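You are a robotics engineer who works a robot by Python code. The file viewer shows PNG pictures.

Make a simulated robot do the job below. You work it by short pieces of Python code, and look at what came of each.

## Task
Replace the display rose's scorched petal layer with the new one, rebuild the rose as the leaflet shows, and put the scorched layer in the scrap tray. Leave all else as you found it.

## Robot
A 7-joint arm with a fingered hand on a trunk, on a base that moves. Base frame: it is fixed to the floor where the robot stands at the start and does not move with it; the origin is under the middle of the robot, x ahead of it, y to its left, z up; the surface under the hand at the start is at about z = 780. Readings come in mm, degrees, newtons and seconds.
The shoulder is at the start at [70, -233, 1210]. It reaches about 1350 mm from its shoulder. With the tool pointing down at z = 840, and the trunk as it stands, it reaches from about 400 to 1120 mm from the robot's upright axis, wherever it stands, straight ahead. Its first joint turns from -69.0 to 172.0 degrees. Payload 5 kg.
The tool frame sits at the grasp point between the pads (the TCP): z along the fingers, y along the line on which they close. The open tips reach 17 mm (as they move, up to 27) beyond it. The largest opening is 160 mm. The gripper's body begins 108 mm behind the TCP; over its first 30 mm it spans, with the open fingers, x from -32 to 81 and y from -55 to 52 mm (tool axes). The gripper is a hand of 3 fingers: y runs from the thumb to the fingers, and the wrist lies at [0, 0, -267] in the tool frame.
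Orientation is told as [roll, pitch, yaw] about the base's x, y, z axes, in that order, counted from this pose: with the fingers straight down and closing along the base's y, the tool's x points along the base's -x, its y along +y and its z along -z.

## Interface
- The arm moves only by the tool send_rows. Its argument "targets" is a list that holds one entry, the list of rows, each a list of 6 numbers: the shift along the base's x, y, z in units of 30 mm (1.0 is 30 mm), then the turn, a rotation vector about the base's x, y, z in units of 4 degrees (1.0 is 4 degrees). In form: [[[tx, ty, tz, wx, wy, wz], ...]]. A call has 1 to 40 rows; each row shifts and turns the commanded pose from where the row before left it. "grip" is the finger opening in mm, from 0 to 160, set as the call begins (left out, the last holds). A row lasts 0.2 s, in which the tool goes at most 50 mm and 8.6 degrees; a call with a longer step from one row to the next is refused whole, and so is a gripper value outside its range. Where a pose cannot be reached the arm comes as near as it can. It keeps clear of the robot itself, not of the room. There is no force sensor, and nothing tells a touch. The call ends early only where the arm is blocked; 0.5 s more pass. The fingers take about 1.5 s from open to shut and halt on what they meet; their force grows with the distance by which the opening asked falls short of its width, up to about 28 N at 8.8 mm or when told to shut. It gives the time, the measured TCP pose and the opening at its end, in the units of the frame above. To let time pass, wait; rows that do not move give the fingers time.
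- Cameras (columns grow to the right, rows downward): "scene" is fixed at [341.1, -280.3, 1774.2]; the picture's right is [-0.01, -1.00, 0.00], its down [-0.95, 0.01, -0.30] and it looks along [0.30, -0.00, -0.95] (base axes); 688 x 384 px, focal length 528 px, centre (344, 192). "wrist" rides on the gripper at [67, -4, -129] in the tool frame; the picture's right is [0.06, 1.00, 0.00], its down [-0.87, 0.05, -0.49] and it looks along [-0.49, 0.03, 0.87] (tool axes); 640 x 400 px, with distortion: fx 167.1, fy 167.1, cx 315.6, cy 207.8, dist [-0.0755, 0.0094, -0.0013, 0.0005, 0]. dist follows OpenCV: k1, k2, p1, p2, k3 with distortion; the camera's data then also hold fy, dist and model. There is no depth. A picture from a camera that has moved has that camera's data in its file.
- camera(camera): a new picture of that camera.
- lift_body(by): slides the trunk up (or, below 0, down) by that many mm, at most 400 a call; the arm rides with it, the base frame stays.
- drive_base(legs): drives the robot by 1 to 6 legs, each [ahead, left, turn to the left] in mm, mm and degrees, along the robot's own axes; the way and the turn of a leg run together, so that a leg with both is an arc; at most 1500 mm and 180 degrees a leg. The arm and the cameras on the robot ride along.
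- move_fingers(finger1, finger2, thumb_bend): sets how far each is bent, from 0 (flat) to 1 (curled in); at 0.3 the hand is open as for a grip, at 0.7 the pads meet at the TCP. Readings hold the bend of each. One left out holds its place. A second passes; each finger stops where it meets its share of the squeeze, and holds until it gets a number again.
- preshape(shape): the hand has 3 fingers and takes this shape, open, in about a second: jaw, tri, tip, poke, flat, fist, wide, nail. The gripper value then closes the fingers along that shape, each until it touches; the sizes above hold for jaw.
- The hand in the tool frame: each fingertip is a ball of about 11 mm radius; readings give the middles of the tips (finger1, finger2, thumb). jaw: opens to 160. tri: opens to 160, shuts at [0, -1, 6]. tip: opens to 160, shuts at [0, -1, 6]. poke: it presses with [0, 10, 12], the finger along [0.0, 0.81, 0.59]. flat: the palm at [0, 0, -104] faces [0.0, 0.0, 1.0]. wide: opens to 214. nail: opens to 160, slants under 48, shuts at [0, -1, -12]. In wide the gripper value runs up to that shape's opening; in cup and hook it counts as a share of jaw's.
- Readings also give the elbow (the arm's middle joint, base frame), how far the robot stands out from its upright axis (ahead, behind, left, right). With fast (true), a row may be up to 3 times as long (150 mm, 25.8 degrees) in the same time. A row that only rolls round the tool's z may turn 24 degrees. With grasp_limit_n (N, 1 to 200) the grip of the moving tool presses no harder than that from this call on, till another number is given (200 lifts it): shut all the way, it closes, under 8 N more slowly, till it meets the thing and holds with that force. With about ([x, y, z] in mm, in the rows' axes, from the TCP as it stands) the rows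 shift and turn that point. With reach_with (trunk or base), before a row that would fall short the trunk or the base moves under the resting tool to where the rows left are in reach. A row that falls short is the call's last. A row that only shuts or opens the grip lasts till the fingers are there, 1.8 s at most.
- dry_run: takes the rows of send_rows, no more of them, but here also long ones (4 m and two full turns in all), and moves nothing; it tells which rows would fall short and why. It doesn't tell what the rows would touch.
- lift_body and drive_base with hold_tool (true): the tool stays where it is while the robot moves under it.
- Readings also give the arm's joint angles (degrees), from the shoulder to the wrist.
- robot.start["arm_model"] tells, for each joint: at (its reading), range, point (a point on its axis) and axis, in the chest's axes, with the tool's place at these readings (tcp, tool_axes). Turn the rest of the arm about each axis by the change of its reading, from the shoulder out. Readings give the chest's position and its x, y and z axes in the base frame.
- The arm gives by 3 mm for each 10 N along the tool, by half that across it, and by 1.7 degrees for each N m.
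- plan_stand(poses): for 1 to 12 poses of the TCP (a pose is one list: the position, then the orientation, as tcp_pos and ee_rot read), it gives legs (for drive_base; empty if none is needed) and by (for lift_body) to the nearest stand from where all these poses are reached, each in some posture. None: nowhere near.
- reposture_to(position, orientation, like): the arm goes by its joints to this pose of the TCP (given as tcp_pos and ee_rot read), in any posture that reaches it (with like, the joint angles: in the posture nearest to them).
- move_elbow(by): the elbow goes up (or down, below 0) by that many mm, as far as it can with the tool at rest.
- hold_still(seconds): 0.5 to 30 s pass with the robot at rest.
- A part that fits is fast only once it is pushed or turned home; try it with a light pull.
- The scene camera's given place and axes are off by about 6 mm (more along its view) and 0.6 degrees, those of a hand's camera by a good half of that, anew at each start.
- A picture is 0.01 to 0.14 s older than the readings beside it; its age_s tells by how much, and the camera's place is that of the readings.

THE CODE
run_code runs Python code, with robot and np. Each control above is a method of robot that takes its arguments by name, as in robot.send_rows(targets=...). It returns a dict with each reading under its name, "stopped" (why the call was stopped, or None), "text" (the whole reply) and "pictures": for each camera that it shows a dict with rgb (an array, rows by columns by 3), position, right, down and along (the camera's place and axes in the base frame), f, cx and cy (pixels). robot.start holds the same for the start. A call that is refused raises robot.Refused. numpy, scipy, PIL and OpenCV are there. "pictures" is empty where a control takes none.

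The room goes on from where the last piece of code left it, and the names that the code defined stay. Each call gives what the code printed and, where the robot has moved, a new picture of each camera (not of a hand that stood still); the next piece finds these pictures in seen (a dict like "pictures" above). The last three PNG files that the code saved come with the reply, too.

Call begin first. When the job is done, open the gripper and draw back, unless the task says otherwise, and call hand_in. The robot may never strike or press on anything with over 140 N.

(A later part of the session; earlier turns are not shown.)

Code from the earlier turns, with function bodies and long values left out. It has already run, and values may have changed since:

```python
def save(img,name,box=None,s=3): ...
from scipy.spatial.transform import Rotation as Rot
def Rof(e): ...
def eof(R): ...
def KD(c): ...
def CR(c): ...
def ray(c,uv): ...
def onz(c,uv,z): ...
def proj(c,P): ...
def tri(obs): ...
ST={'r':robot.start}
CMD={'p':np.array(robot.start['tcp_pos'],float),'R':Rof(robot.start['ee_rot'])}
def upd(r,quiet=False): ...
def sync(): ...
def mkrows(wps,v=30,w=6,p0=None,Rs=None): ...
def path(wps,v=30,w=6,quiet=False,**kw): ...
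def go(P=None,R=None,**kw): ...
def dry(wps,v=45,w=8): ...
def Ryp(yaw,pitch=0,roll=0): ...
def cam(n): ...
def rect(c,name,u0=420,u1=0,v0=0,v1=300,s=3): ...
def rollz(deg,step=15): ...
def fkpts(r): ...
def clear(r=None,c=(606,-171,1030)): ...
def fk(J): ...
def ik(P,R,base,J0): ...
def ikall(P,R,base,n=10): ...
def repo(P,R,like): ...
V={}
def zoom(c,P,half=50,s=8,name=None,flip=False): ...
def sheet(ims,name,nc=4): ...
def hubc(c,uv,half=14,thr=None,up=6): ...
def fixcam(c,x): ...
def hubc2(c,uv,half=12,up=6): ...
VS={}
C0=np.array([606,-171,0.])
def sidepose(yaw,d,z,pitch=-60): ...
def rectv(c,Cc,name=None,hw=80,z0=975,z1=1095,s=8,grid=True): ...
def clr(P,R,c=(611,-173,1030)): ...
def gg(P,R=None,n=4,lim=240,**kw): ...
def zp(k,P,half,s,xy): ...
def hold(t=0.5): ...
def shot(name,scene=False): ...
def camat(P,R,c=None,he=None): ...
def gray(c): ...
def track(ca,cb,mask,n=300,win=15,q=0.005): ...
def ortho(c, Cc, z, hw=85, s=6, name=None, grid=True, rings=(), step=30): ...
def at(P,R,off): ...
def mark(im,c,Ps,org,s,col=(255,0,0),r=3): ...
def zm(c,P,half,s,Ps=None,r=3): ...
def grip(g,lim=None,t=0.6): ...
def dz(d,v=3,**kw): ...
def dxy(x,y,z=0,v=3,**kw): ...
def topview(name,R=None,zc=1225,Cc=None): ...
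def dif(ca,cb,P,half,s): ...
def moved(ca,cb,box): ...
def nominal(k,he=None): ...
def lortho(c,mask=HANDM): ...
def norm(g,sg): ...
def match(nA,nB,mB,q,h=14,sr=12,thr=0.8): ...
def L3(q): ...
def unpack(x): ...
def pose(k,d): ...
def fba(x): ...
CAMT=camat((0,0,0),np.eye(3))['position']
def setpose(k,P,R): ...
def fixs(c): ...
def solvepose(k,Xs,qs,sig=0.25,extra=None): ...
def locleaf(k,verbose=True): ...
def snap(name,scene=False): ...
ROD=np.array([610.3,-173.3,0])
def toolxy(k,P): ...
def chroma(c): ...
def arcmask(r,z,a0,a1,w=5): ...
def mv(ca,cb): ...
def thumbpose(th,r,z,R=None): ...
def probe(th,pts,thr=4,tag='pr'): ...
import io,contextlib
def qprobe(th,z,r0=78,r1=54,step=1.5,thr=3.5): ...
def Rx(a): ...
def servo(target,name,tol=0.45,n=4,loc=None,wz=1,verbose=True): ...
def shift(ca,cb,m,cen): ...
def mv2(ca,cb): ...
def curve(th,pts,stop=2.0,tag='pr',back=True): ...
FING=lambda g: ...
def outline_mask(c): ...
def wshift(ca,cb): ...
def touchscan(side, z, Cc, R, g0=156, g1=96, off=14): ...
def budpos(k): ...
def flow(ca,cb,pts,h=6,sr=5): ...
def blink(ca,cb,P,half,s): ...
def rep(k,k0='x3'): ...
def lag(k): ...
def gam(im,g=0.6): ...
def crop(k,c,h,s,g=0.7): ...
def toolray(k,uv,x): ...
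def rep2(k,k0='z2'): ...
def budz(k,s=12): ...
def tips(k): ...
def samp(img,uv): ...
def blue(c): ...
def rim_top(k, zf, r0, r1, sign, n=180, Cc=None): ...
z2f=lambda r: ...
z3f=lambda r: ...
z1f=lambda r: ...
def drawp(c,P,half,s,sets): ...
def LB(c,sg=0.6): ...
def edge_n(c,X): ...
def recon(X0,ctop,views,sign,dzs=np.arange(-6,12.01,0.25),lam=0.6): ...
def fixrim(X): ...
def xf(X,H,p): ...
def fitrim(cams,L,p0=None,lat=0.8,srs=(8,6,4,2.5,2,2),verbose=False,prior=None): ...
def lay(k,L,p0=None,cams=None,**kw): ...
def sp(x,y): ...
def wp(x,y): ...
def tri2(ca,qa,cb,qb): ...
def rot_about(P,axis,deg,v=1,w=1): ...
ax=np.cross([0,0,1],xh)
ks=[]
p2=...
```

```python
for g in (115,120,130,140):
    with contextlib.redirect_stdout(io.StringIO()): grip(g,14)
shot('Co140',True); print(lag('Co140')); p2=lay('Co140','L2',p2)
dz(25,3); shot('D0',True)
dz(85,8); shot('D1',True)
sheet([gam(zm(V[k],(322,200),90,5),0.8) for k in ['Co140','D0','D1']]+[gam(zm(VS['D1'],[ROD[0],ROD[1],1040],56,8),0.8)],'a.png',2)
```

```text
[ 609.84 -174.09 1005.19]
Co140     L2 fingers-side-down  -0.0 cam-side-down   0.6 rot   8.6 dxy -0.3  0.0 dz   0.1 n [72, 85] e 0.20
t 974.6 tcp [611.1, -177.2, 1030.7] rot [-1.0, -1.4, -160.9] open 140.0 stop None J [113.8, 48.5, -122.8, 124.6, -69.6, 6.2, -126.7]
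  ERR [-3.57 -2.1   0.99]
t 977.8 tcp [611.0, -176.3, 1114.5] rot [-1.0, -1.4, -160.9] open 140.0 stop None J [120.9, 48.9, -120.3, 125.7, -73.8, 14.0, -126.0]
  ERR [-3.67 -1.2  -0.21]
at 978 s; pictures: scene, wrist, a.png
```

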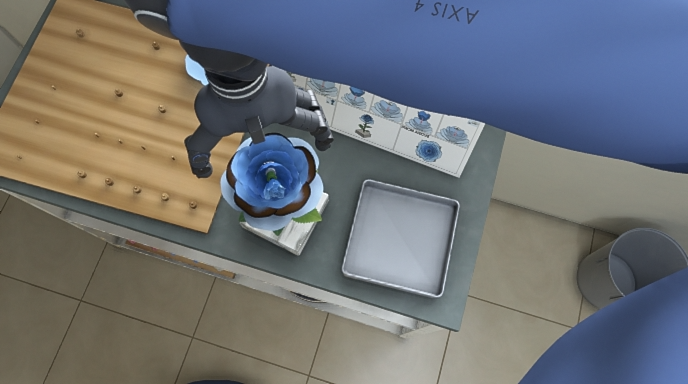

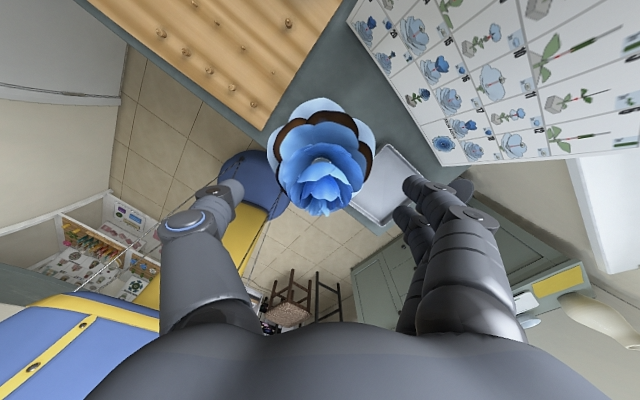

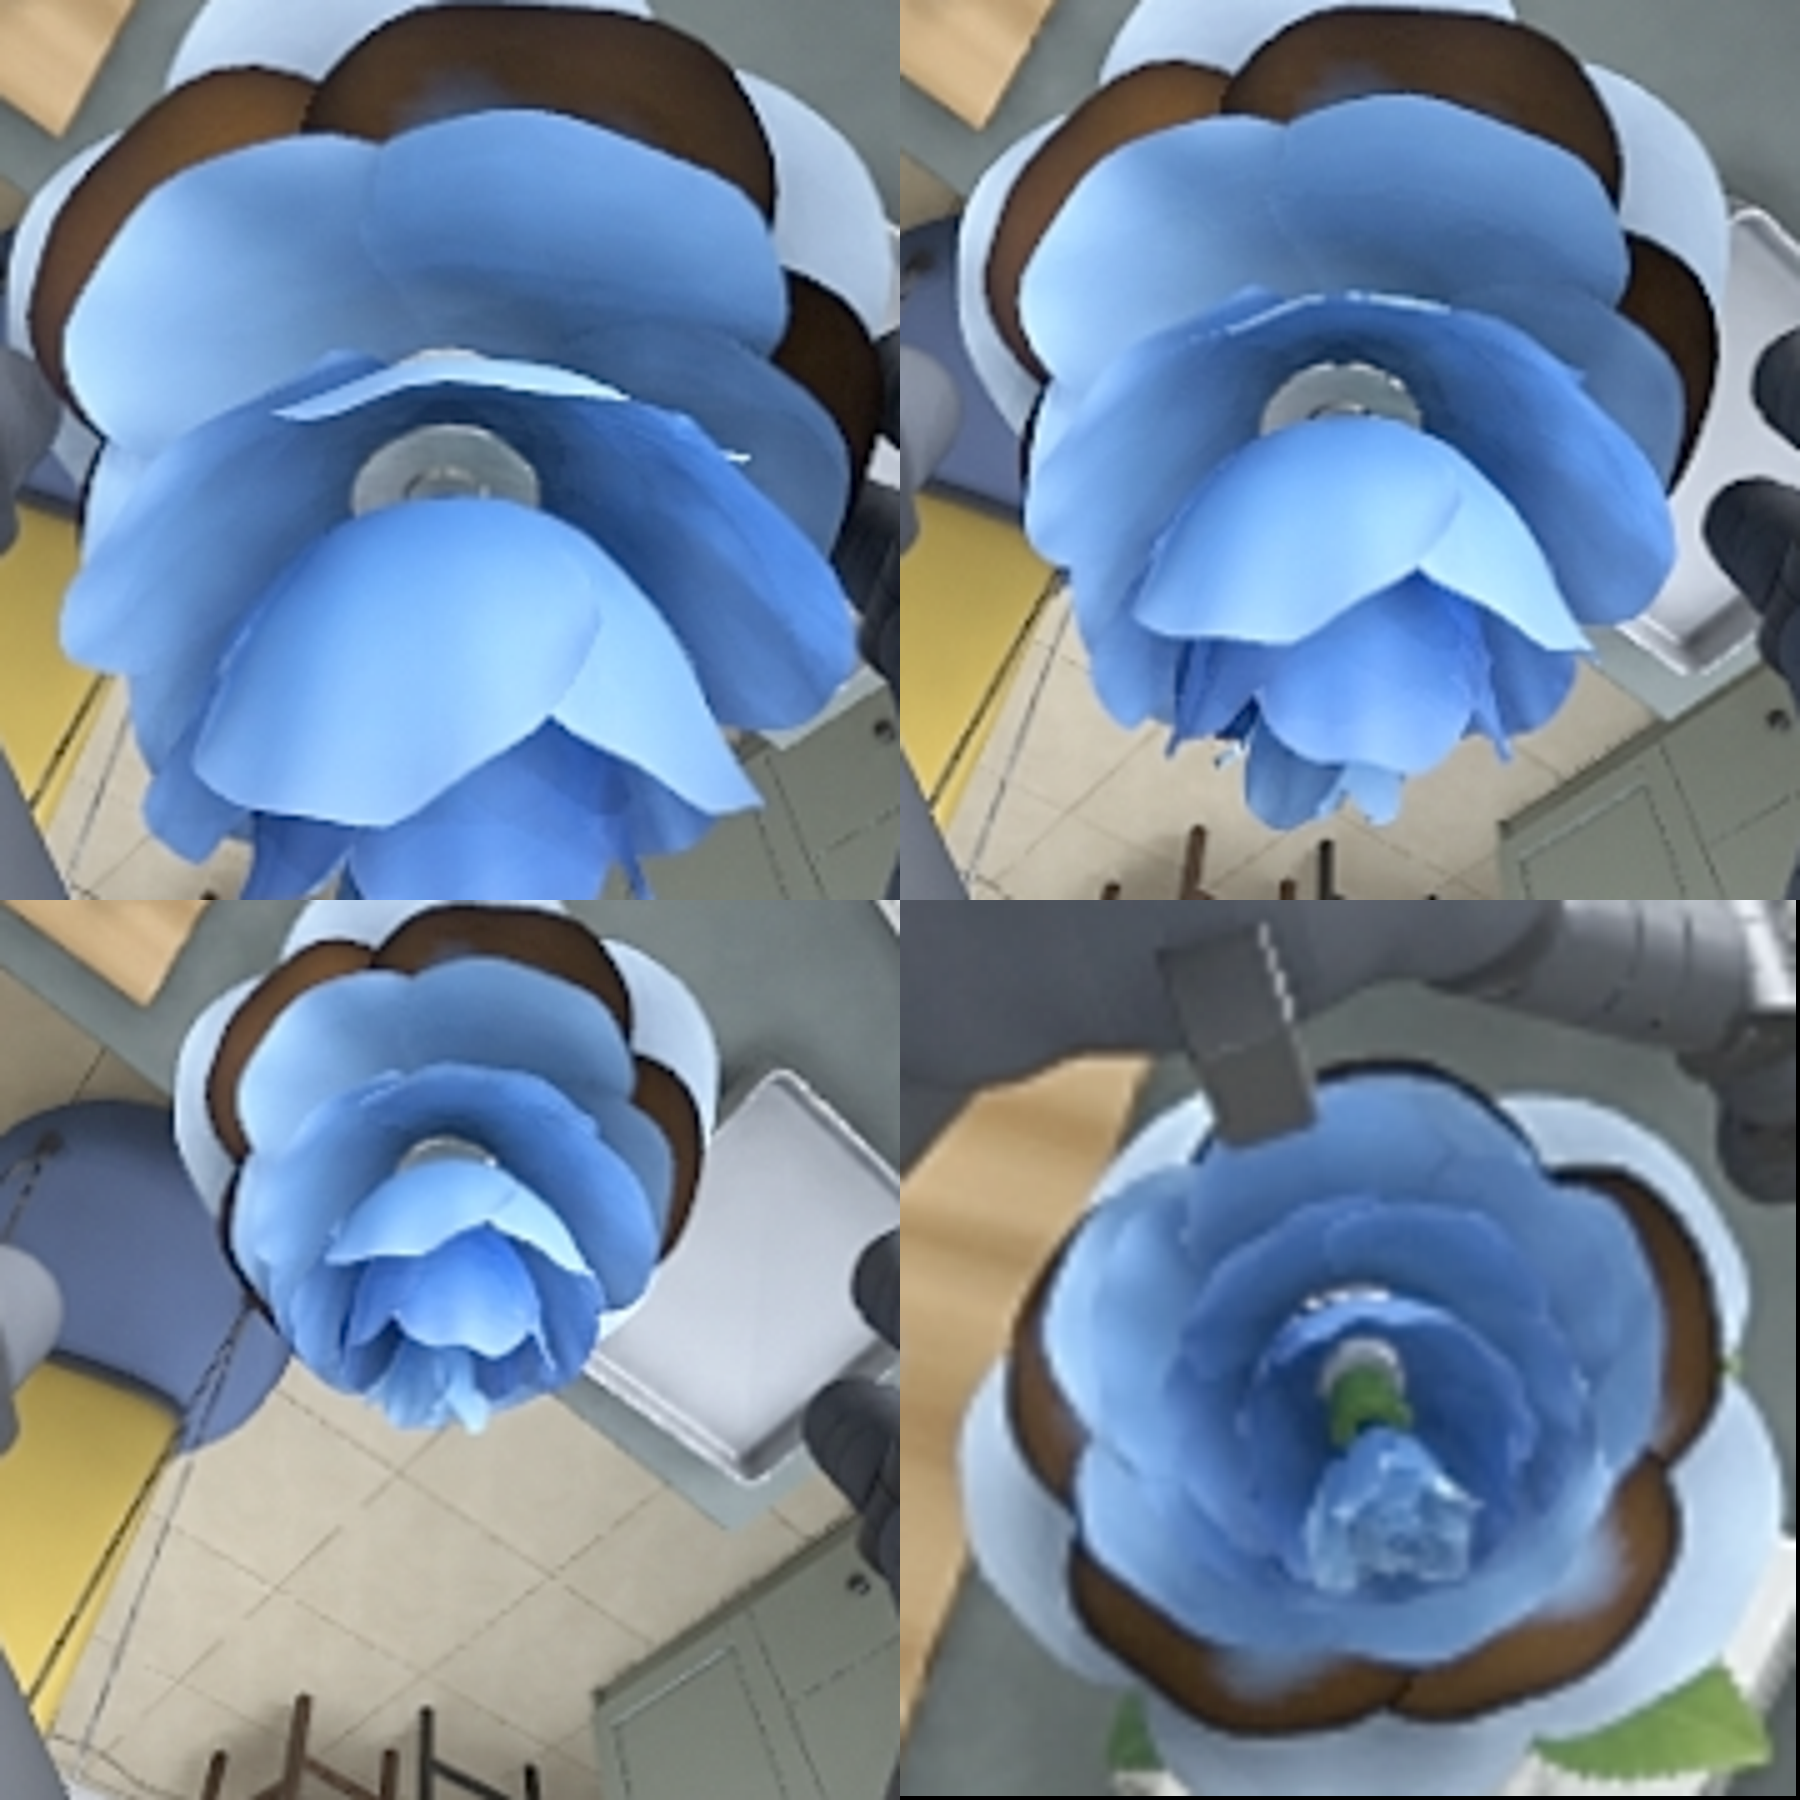

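```python
CMD['p']=CMD['p']-np.array([3.67,1.2,0])
go(CMD['p']+[0,0,25],Ryp(199),v=10)
topview('D2',Ryp(199),zc=1255); locleaf('D2')
ortho(V['D2'],ROD,1050,hw=85,s=6,name='a.png',rings=(28,50))
print(C0)
Ps,Rs=sidepose(115,0,0,-60); 
def campose(Cam,R): return np.array(Cam,float)-R@CAMT
u=np.array([np.cos(np.radians(115)),np.sin(np.radians(115)),0])
Rs=Ryp(115,-50); Cam=np.r_[ROD[:2],0]-u*210+[0,0,1085]; Ps=campose(Cam,Rs); print(Ps)
dry([([570,-220,1180],Ryp(150)),([Ps[0],Ps[1],1180],Ryp(115)),([Ps[0],Ps[1],1180],Rs),(Ps,Rs)])
base=np.r_[ST['r']['chest position'],0]
J=np.array(ST['r']['joint angles'])
for P,R in [([570,-220,1180],Ryp(150)),([Ps[0],Ps[1],1180],Ryp(115)),([Ps[0],Ps[1],1180],Rs),(Ps,Rs)]:
    J,e,m,q=ik(P,R,base,J); print(J.round(),round(e,1),round(m),q[3:].round())
```

```text
t 979.4 tcp [611.8, -174.8, 1140.4] rot [0.2, -0.1, -161.0] open 140.0 stop None J [123.0, 49.2, -119.0, 126.7, -75.4, 14.7, -125.1]
t 980.6 tcp [551.0, -199.4, 1123.9] rot [0.2, 0.0, -161.0] open 140.0 stop None J [124.2, 54.5, -120.0, 134.5, -76.1, 12.4, -122.8]
  ERR [-1.07  2.87  0.24]
D2 n 46 tcp [ 550.74 -198.24 1124.04] rot [   0.06   -0.08 -161.03] sd [0.32 0.34 0.32] rms 0.08
[ 606. -171.    0.]
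[ 631.37 -238.43 1049.98]
every row is in reach
fingertips at the last pose, as now bent (base frame): [[561.0, -276.0, 1035.0], [553.0, -259.0, 1058.0], [705.0, -199.0, 1047.0]]
[ 135.   54. -128.  131.  -74.   19.  -79.] 0.0 10 [[ 336. -569. 1636.]
 [ 541. -210. 1536.]
 [ 570. -220. 1447.]
 [ 570. -220. 1392.]
 [ 570. -220. 1180.]]
[ 133.   52. -130.  122.  -73.   20.  -51.] 0.0 11 [[ 356. -556. 1637.]
 [ 603. -225. 1535.]
 [ 631. -238. 1447.]
 [ 631. -238. 1392.]
 [ 631. -238. 1180.]]
[ 114.   65. -119.  102.  -67.   58.  -71.] 0.0 17 [[ 320. -628. 1496.]
 [ 691. -426. 1442.]
 [ 718. -424. 1351.]
 [ 700. -385. 1316.]
 [ 631. -238. 1180.]]
[  98.   65. -112.   99.  -64.   50.  -76.] 0.0 20 [[ 340. -626. 1426.]
 [ 702. -432. 1314.]
 [ 718. -424. 1221.]
 [ 700. -385. 1186.]
 [ 631. -238. 1050.]]
at 981 s; pictures: scene, wrist, a.png
```

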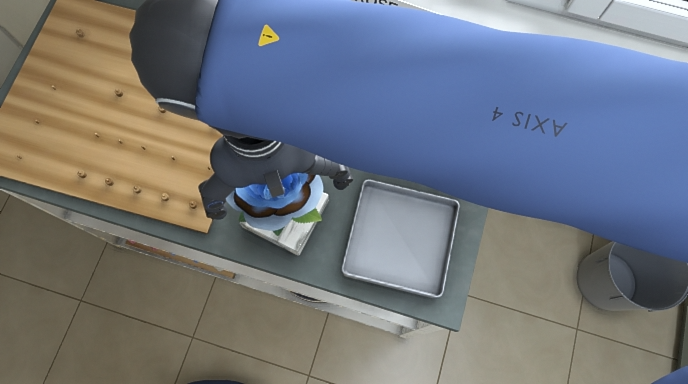

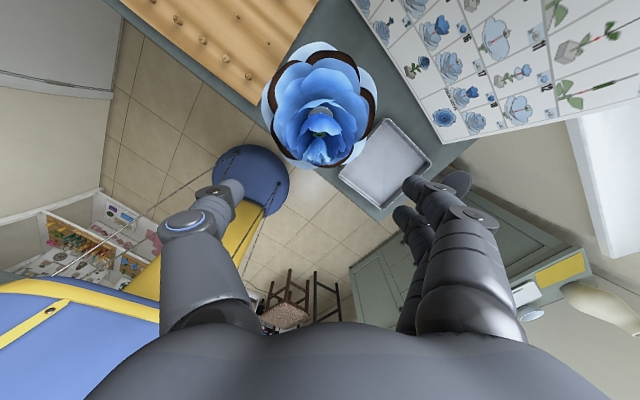

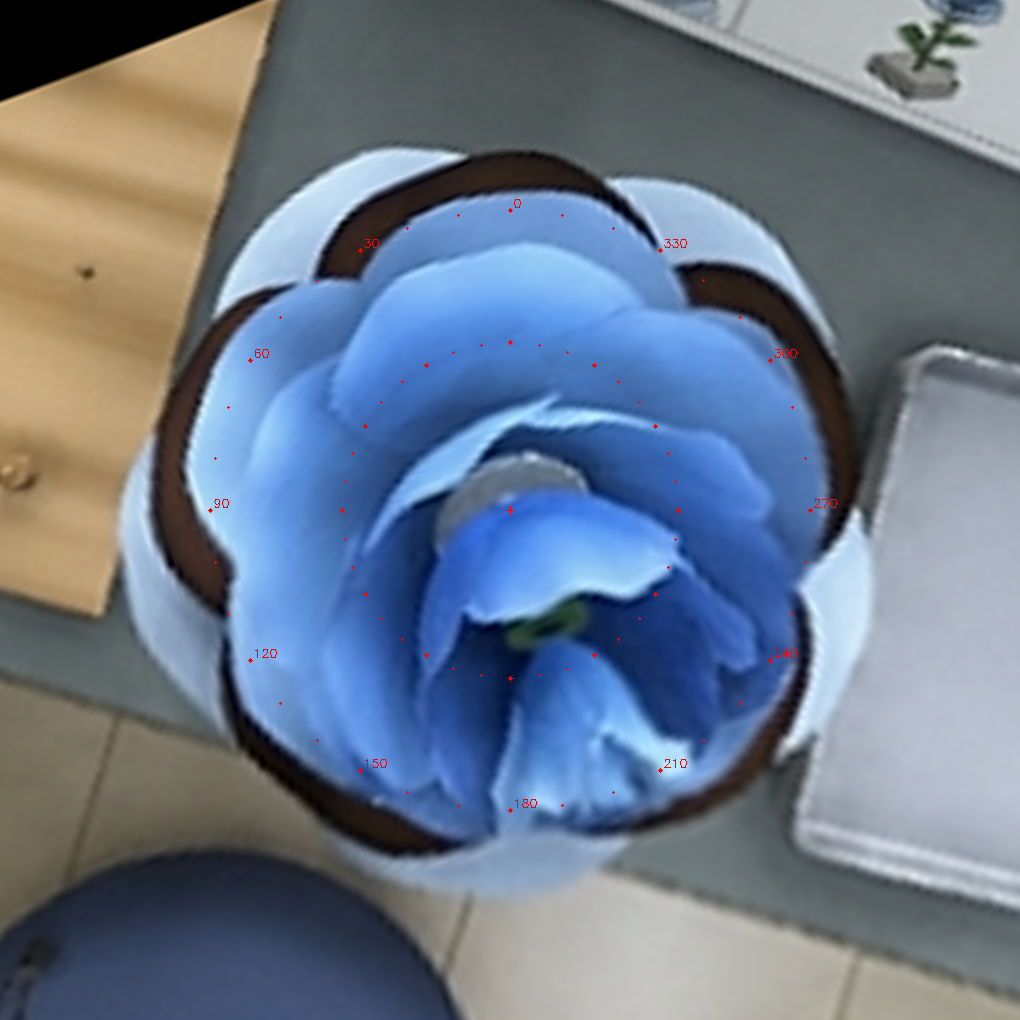

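```python
grip(160,200)
Rs=Ryp(113,-50); u=np.array([np.cos(np.radians(113)),np.sin(np.radians(113)),0]); Cam=np.r_[ROD[:2],0]-u*205+[0,0,1085]; Ps=campose(Cam,Rs)
gg([570,-220,1170],Ryp(150),n=2,w=8)
gg([Ps[0],Ps[1],1170],Ryp(113),n=2,w=8)
gg([Ps[0],Ps[1],1170],Rs,n=3,w=6)
gg(Ps,Rs,n=3,v=15)
shot('E0',True); locleaf('E0')
rectv(V['E0'],ROD,'a.png',hw=85,z0=960,z1=1110,s=8)
```

```text
grip 160 -> 159.3 [0.3, 0.3, 0.3] [[14.6, 90.5, 5.8], [-15.1, 90.4, 6.0], [-0.4, -91.2, 5.3]] [551.3, -199.6, 1123.5] [0.2, -0.1, -161.0]
t 984.9 tcp [570.0, -219.5, 1169.0] rot [-0.2, -0.3, 149.9] open 159.3 stop None J [130.5, 55.2, -122.7, 131.1, -76.9, 17.8, -78.4]
[642, 507, 416, 361, 156]
t 986.9 tcp [628.2, -234.8, 1169.4] rot [0.1, -0.3, 113.1] open 159.3 stop None J [127.7, 53.5, -122.1, 122.9, -77.9, 17.6, -48.1]
[633, 501, 414, 360, 155]
t 990.2 tcp [626.0, -234.7, 1170.2] rot [0.0, -50.0, 113.2] open 159.3 stop None J [116.1, 66.2, -120.5, 104.9, -63.0, 55.9, -66.1]
[629, 483, 413, 359, 158]
  ERR [-0.13  1.03  2.72]
t 993.2 tcp [627.0, -233.5, 1052.7] rot [0.1, -50.2, 113.1] open 159.3 stop None J [108.2, 64.7, -124.7, 103.1, -54.3, 51.4, -68.5]
[611, 393, 330, 276, 66]
E0 no leaflet
cam [ 691.36 -361.09 1087.54] right [0.92 0.4  0.  ]
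at 994 s; pictures: scene, wrist, a.png
```

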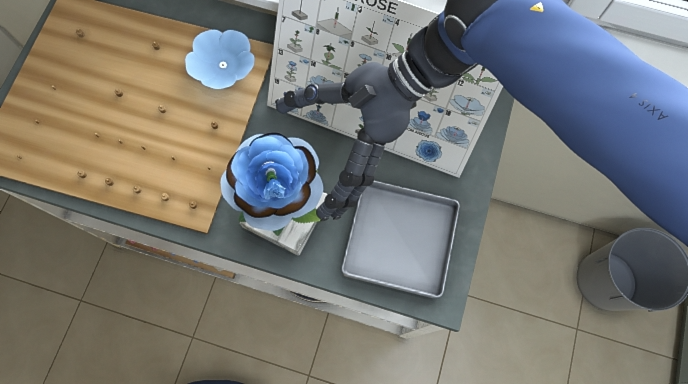

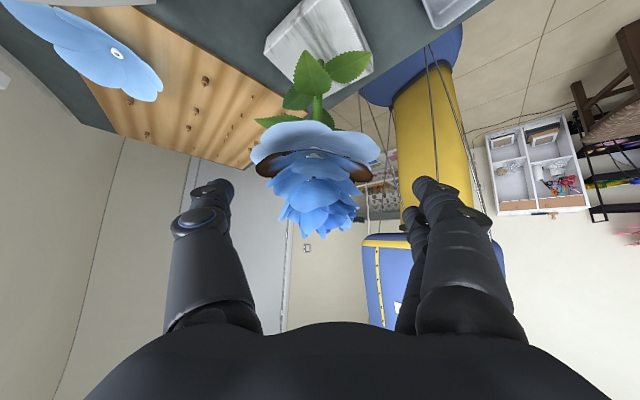

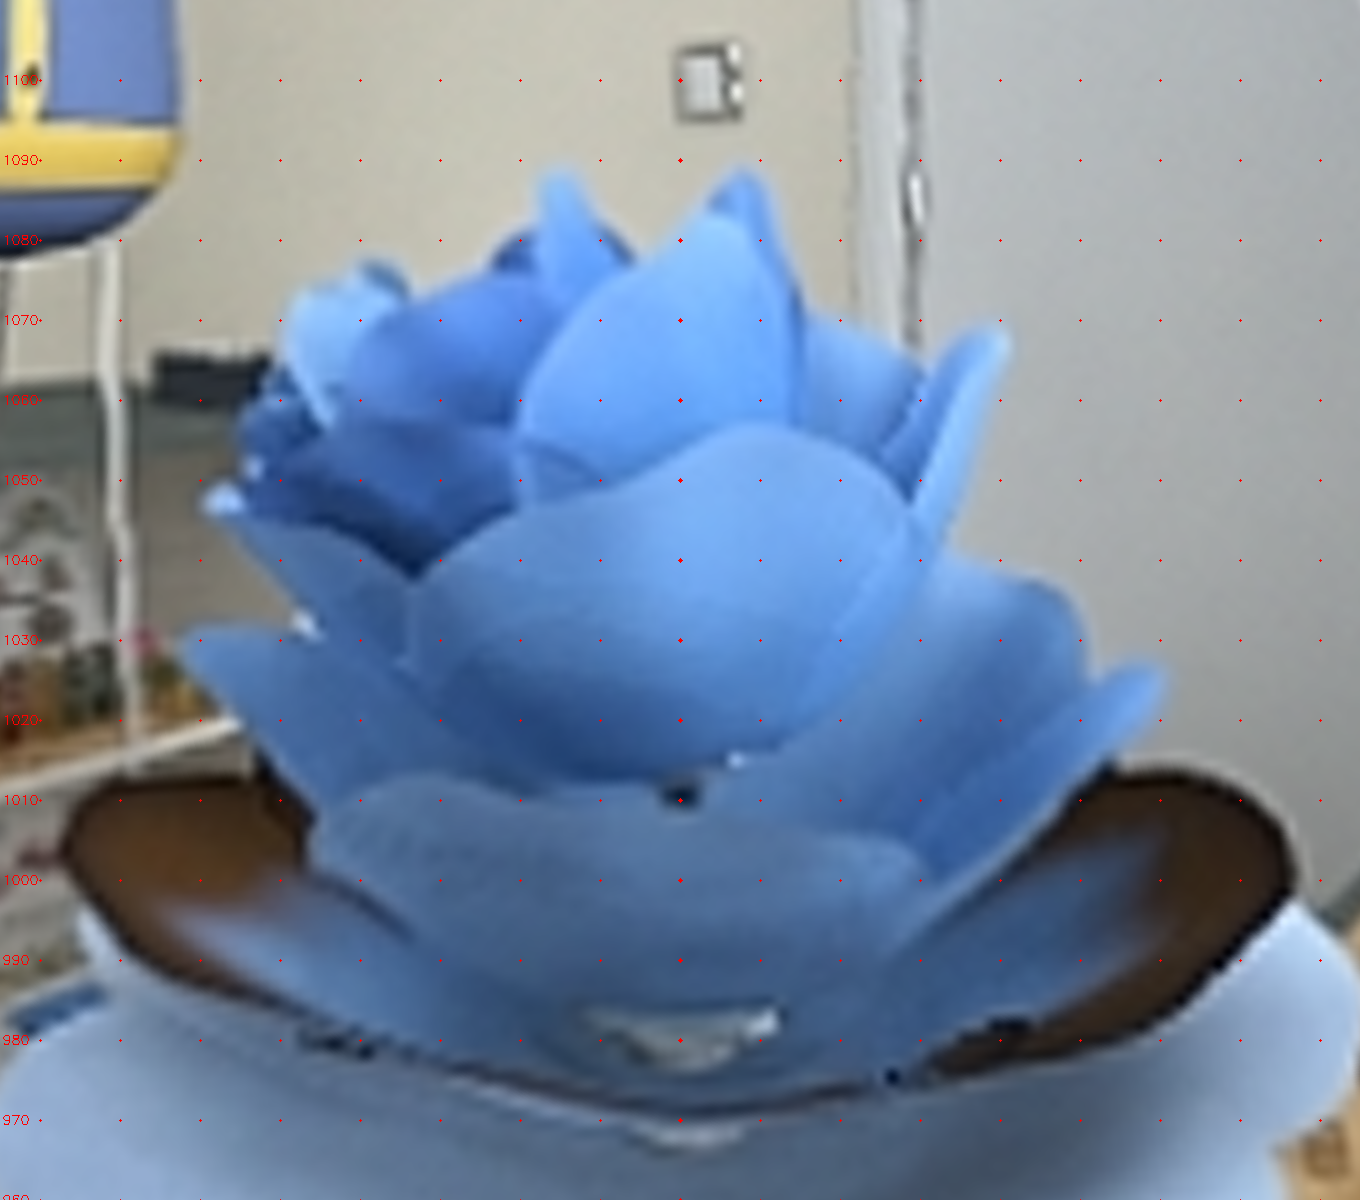

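```python
def sidecam(yaw,d,z,pitch=-50):
    R=Ryp(yaw,pitch); u=np.array([np.cos(np.radians(yaw)),np.sin(np.radians(yaw)),0]); return campose(np.r_[ROD[:2],0]-u*d+[0,0,z],R),R
P,R=sidecam(97,205,1075); gg(P,R,n=2,v=15,w=4); shot('E1',True)
P,R=sidecam(80,205,1090,-45); gg(P,R,n=2,v=15,w=4); shot('E2',True)
P,R=sidecam(62,190,1140,-25); dry([(P,R)])
rectv(V['E1'],ROD,'a.png',hw=80,z0=990,z1=1100,s=8)
rectv(V['E2'],ROD,'b.png',hw=80,z0=990,z1=1100,s=8)
```

```text
ERR [-0.46  2.46 -0.18]
t 995.5 tcp [609.0, -235.8, 1040.0] rot [0.1, -49.9, 96.6] open 159.3 stop None J [104.6, 75.0, -120.1, 111.5, -45.6, 40.1, -51.8]
[633, 397, 323, 268, 62]
t 998.1 tcp [589.8, -237.3, 1043.1] rot [-0.1, -45.0, 80.2] open 159.3 stop None J [104.7, 83.1, -117.3, 122.1, -43.3, 23.8, -36.2]
[649, 412, 326, 271, 66]
every row is in reach
fingertips at the last pose, as now bent (base frame): [[482.0, -203.0, 1038.0], [494.0, -179.0, 1050.0], [649.0, -277.0, 1045.0]]
cam [ 634.2  -376.28 1075.05] right [0.99 0.12 0.  ]
cam [ 574.31 -374.58 1090.93] right [ 0.98 -0.18  0.  ]
at 999 s; pictures: scene, wrist, a.png, b.png
```

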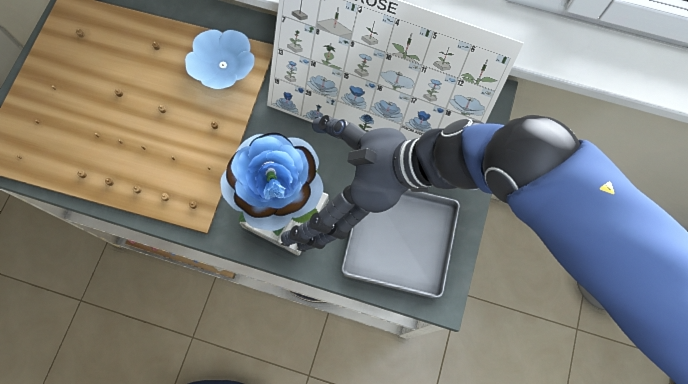

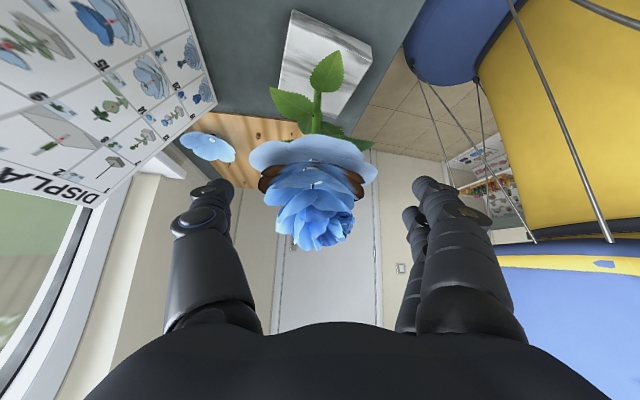

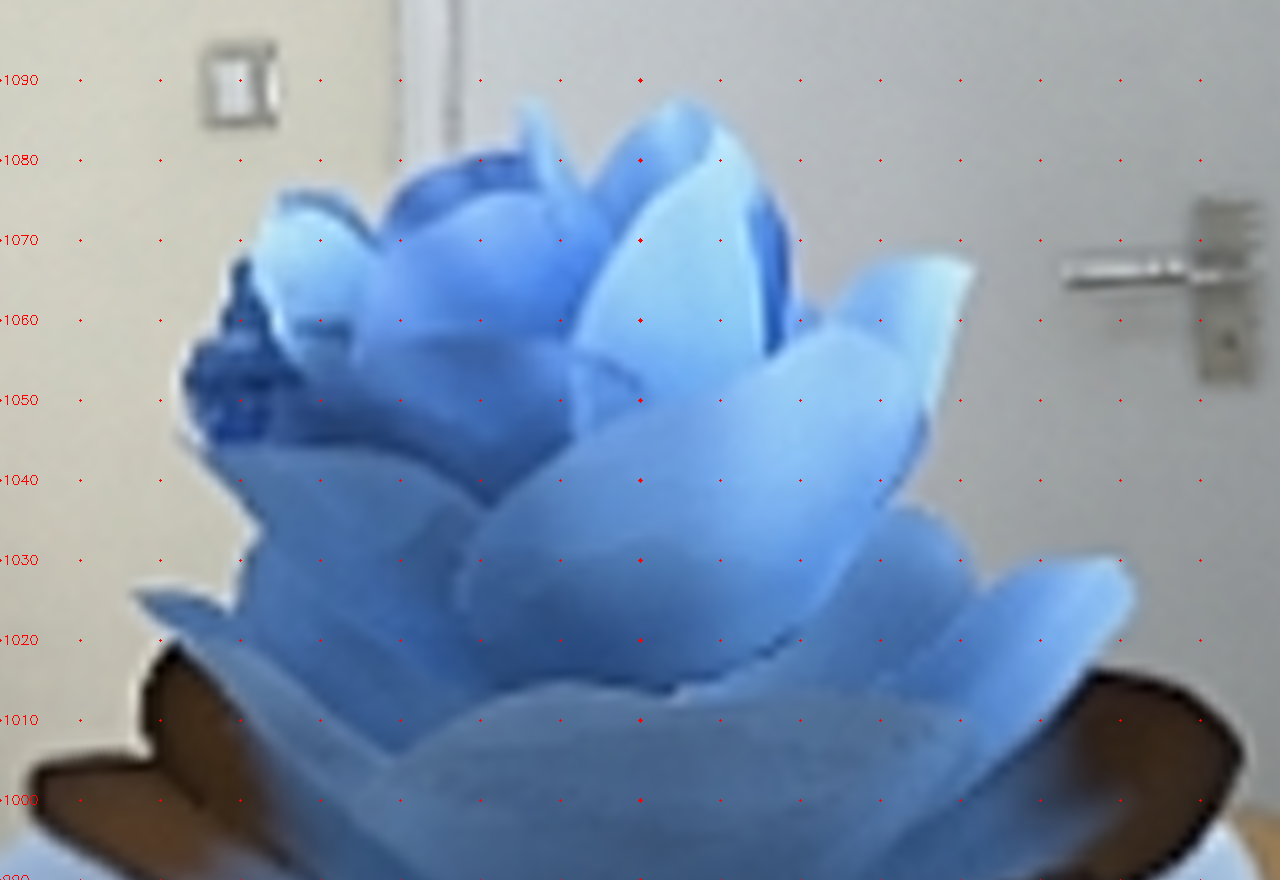

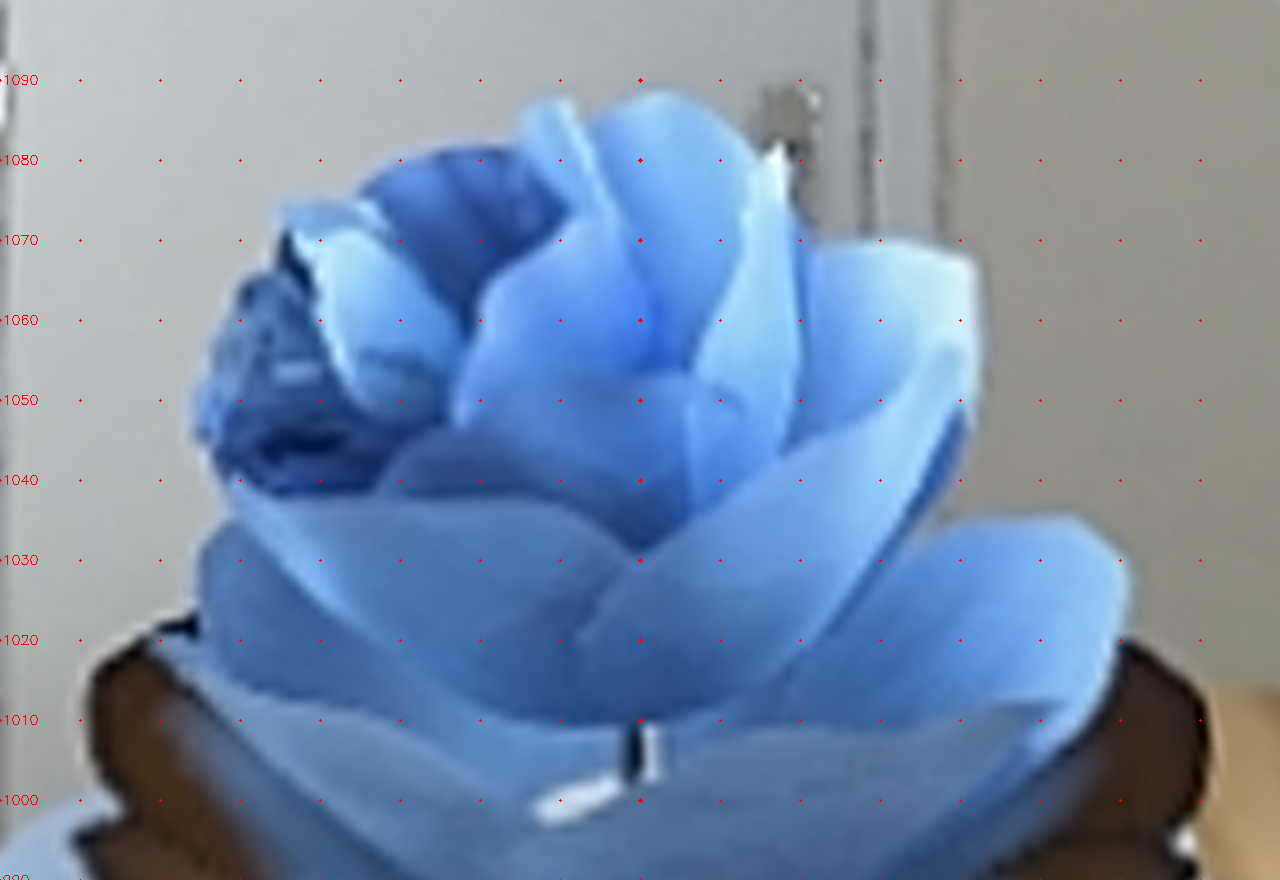

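```python
def rpt(k,x,y,hw=80,z1=1100,s=8,Cc=None):
    c=V[k]; Cc=ROD if Cc is None else Cc; d=np.array(Cc[:2])-c['position'][:2]; d/=np.linalg.norm(d); rt=np.array([d[1],-d[0],0])
    P=np.array([Cc[0],Cc[1],z1-y/s])+(x/s-hw)*rt; return c,proj(c,P)[0]
def pol(P,Cc=None):
    Cc=ROD if Cc is None else Cc; d=P[:2]-Cc[:2]; return (round(float(np.hypot(*d)),1),round(float(np.degrees(np.arctan2(d[1],d[0]))%360)),round(float(P[2]),1))
for k in ['E1','E2']: locleaf(k)
P,e=tri([rpt('E0',412,578,85,1110),rpt('E1',488,505),rpt('E2',640,562)]); print('L4 notch',pol(P),e)
P,e=tri([rpt('E0',760,425,85,1110),rpt('E1',835,328),rpt('E2',950,348)]); print('L4 tip',pol(P),e)
def flower(rt,rn,zt,zn,ph,n=120):
    a=np.arange(n)*360/n; d=np.abs((a-ph+36)%72-36)/36; w=d**2.6
    r=rt+(rn-rt)*w; z=zt+(zn-zt)*w; return np.c_[r*np.cos(np.radians(a)),r*np.sin(np.radians(a)),z]
def place(X,base,tilt,az):
    Rm=Rot.from_rotvec(np.array([-np.sin(np.radians(az)),np.cos(np.radians(az)),0])*tilt,degrees=True).as_matrix(); return X@Rm.T+base
X4=place(flower(49,42,49,38,11),np.r_[ROD[:2]+[0.5,0.3],1014.5],11,205)
X5=place(flower(38,33,48,38,49),np.r_[ROD[:2],1028],30,205)
X6=place(flower(27,24,43,36,12),np.r_[ROD[:2]+[-4,-2],1038],43,205)
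sets=[(X4,(255,0,0)),(X5,(255,255,0)),(X6,(0,255,0))]
Pm=[600,-178,1050]
sheet([drawp(V['E0'],Pm,58,8,sets),drawp(V['E2'],Pm,58,8,sets),drawp(V['D2'],Pm,58,8,sets),drawp(VS['E2'],Pm,46,10,sets).resize((928,928))],'a.png',2)
```

```text
E1 n 4 tcp [ 608.95 -234.43 1041.79] rot [ -0.11 -49.95  97.07] sd [0.47 0.41 0.43] rms 0.42
E2 n 30 tcp [ 589.19 -235.41 1046.03] rot [ -0.27 -45.18  80.41] sd [0.3  0.28 0.3 ] rms 0.1
L4 notch (48.8, 260, 1046.2) [1.4, 0.2, 1.3]
L4 tip (46.8, 302, 1063.1) [0.9, 0.9, 0.6]
at 999 s; pictures: a.png
```

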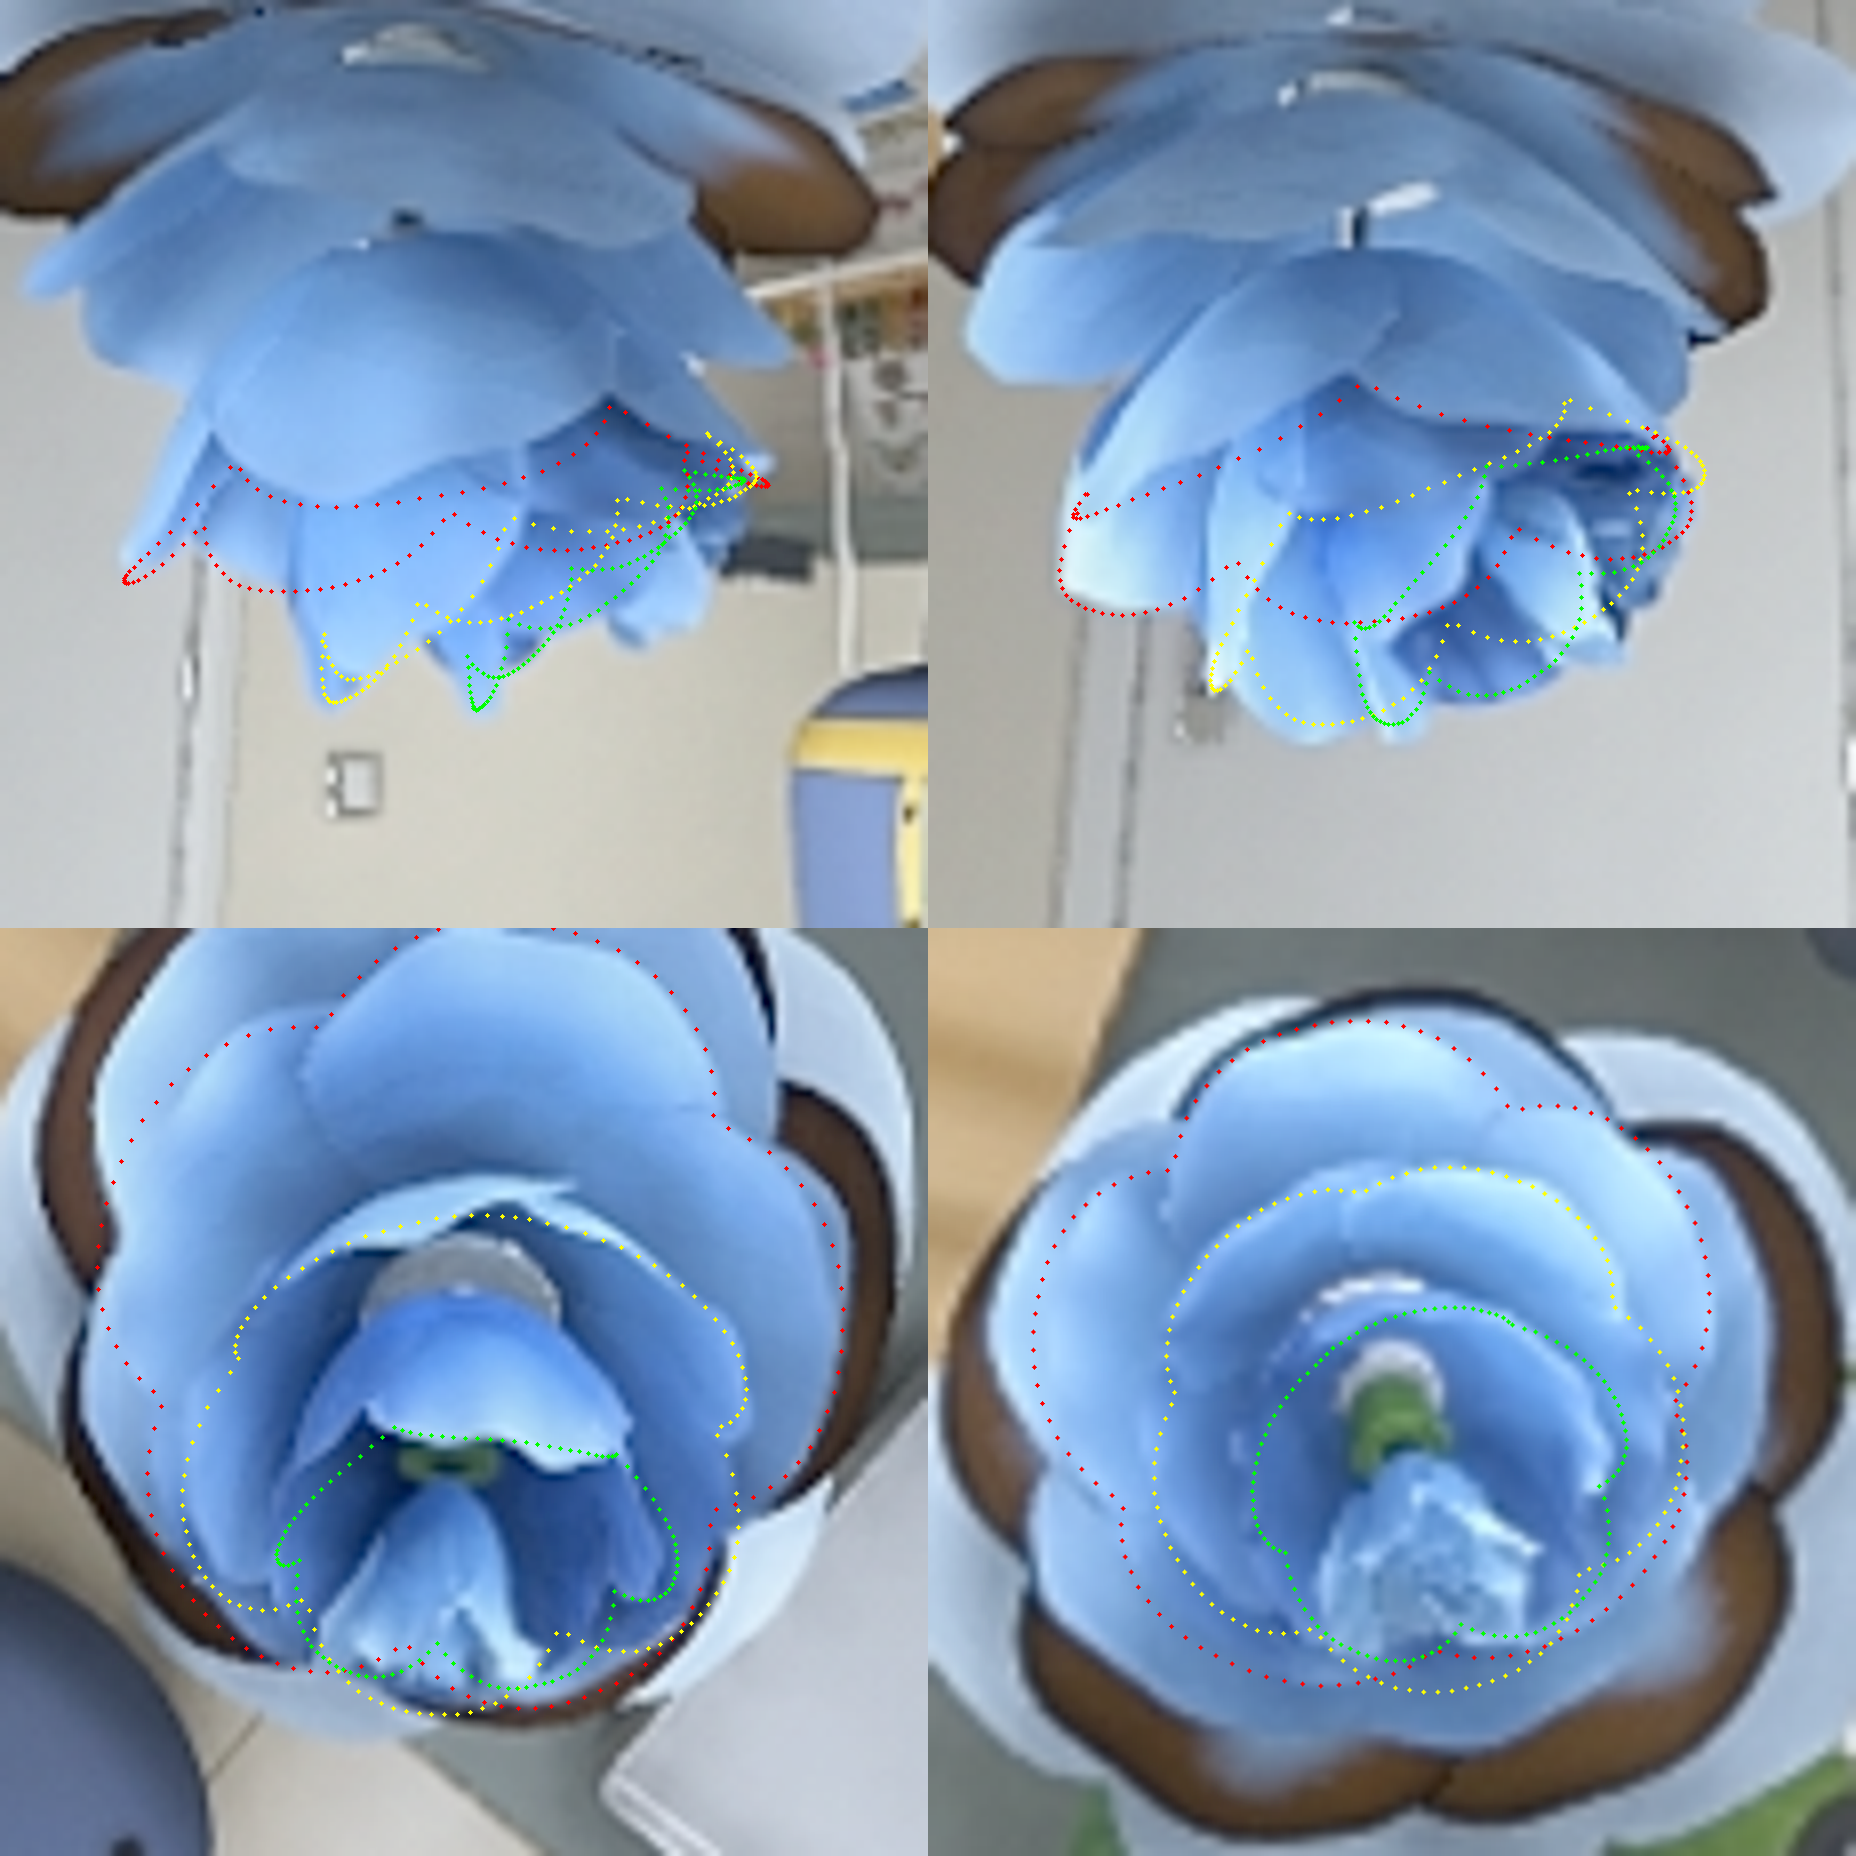

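```python
gg(CMD['p']+[0,-20,125],None,n=2,v=15)
gg([590,-230,1175],Ryp(100),n=3,w=6)
gg([600,-190,1170],Ryp(208),n=4,w=8)
def Rtilt(t,az): return Rot.from_rotvec(np.array([-np.sin(np.radians(az)),np.cos(np.radians(az)),0])*t,degrees=True).as_matrix()
B4=np.array([610.8,-173.0,1014.5]); Rt=Rtilt(11,205); R4=Rt@Ryp(208)@Rx(-3); a4=Rt[:,2]
T4=at(B4+a4*35,R4,[0,2.2,0]); print(T4,eof(R4))
for g in (96,70):
    for f in FING(g): q=T4+R4@f; print(g,pol(q),(Rt.T@(q-B4)).round(1))
grip(112,200)
gg(T4+a4*85,R4,n=2,v=12,w=4)
servo(T4+a4*60,'F0')
sheet([drawp(V['F0'],Pm,70,7,[(X4,(255,0,0))]),drawp(VS['F0'],Pm,49,10,[(X4,(255,0,0))])],'a.png',2)
```

```text
t 1001.5 tcp [590.8, -256.6, 1169.1] rot [-0.2, -45.0, 80.1] open 159.3 stop None J [111.2, 85.7, -106.4, 123.0, -55.8, 31.7, -31.2]
[656, 515, 430, 375, 167]
  ERR [-0.3   2.63  1.34]
  ERR [1.05 1.82 1.72]
  ERR [0.7 2.1 1.3]
t 1005.3 tcp [590.7, -227.9, 1176.3] rot [0.0, 0.0, 100.2] open 159.3 stop None J [132.0, 54.3, -124.2, 128.2, -76.9, 18.8, -31.3]
[641, 511, 422, 367, 161]
  ERR [1.2  1.8  1.95]
t 1010.4 tcp [599.6, -190.8, 1170.2] rot [0.1, 0.2, -152.1] open 159.3 stop None J [132.3, 49.1, -125.9, 128.1, -72.4, 19.1, -134.6]
[635, 500, 410, 355, 144]
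[ 603.74 -173.87 1048.72] [   3.58   10.98 -151.94]
96 (56.9, 307, 1049.0) [ 39.8 -42.9  31.7]
96 (59.7, 278, 1043.3) [ 13.3 -57.   31.7]
96 (62.6, 122, 1040.4) [-29.2  54.9  27. ]
70 (44.2, 310, 1048.2) [ 33.7 -31.4  31. ]
70 (47.7, 273, 1042.5) [  7.2 -45.5  31. ]
70 (49.7, 123, 1041.2) [-23.1  43.4  27.7]
grip 112 -> 111.1 [0.42, 0.42, 0.43] [[14.7, 66.7, 6.6], [-14.6, 67.5, 7.1], [0.1, -68.6, 5.5]] [600.1, -190.9, 1170.7] [0.0, 0.1, -152.2]
t 1014.3 tcp [589.2, -180.8, 1132.6] rot [3.6, 10.9, -151.9] open 111.1 stop None J [129.4, 53.2, -126.0, 136.7, -67.7, 2.3, -129.1]
[638, 470, 376, 321, 109]
F0 tcp [ 593.71 -178.8  1107.96] err [-0.35  0.09 -0.34] it 3 rot [   3.4    10.96 -151.89]
at 1024 s; pictures: scene, wrist, a.png
```

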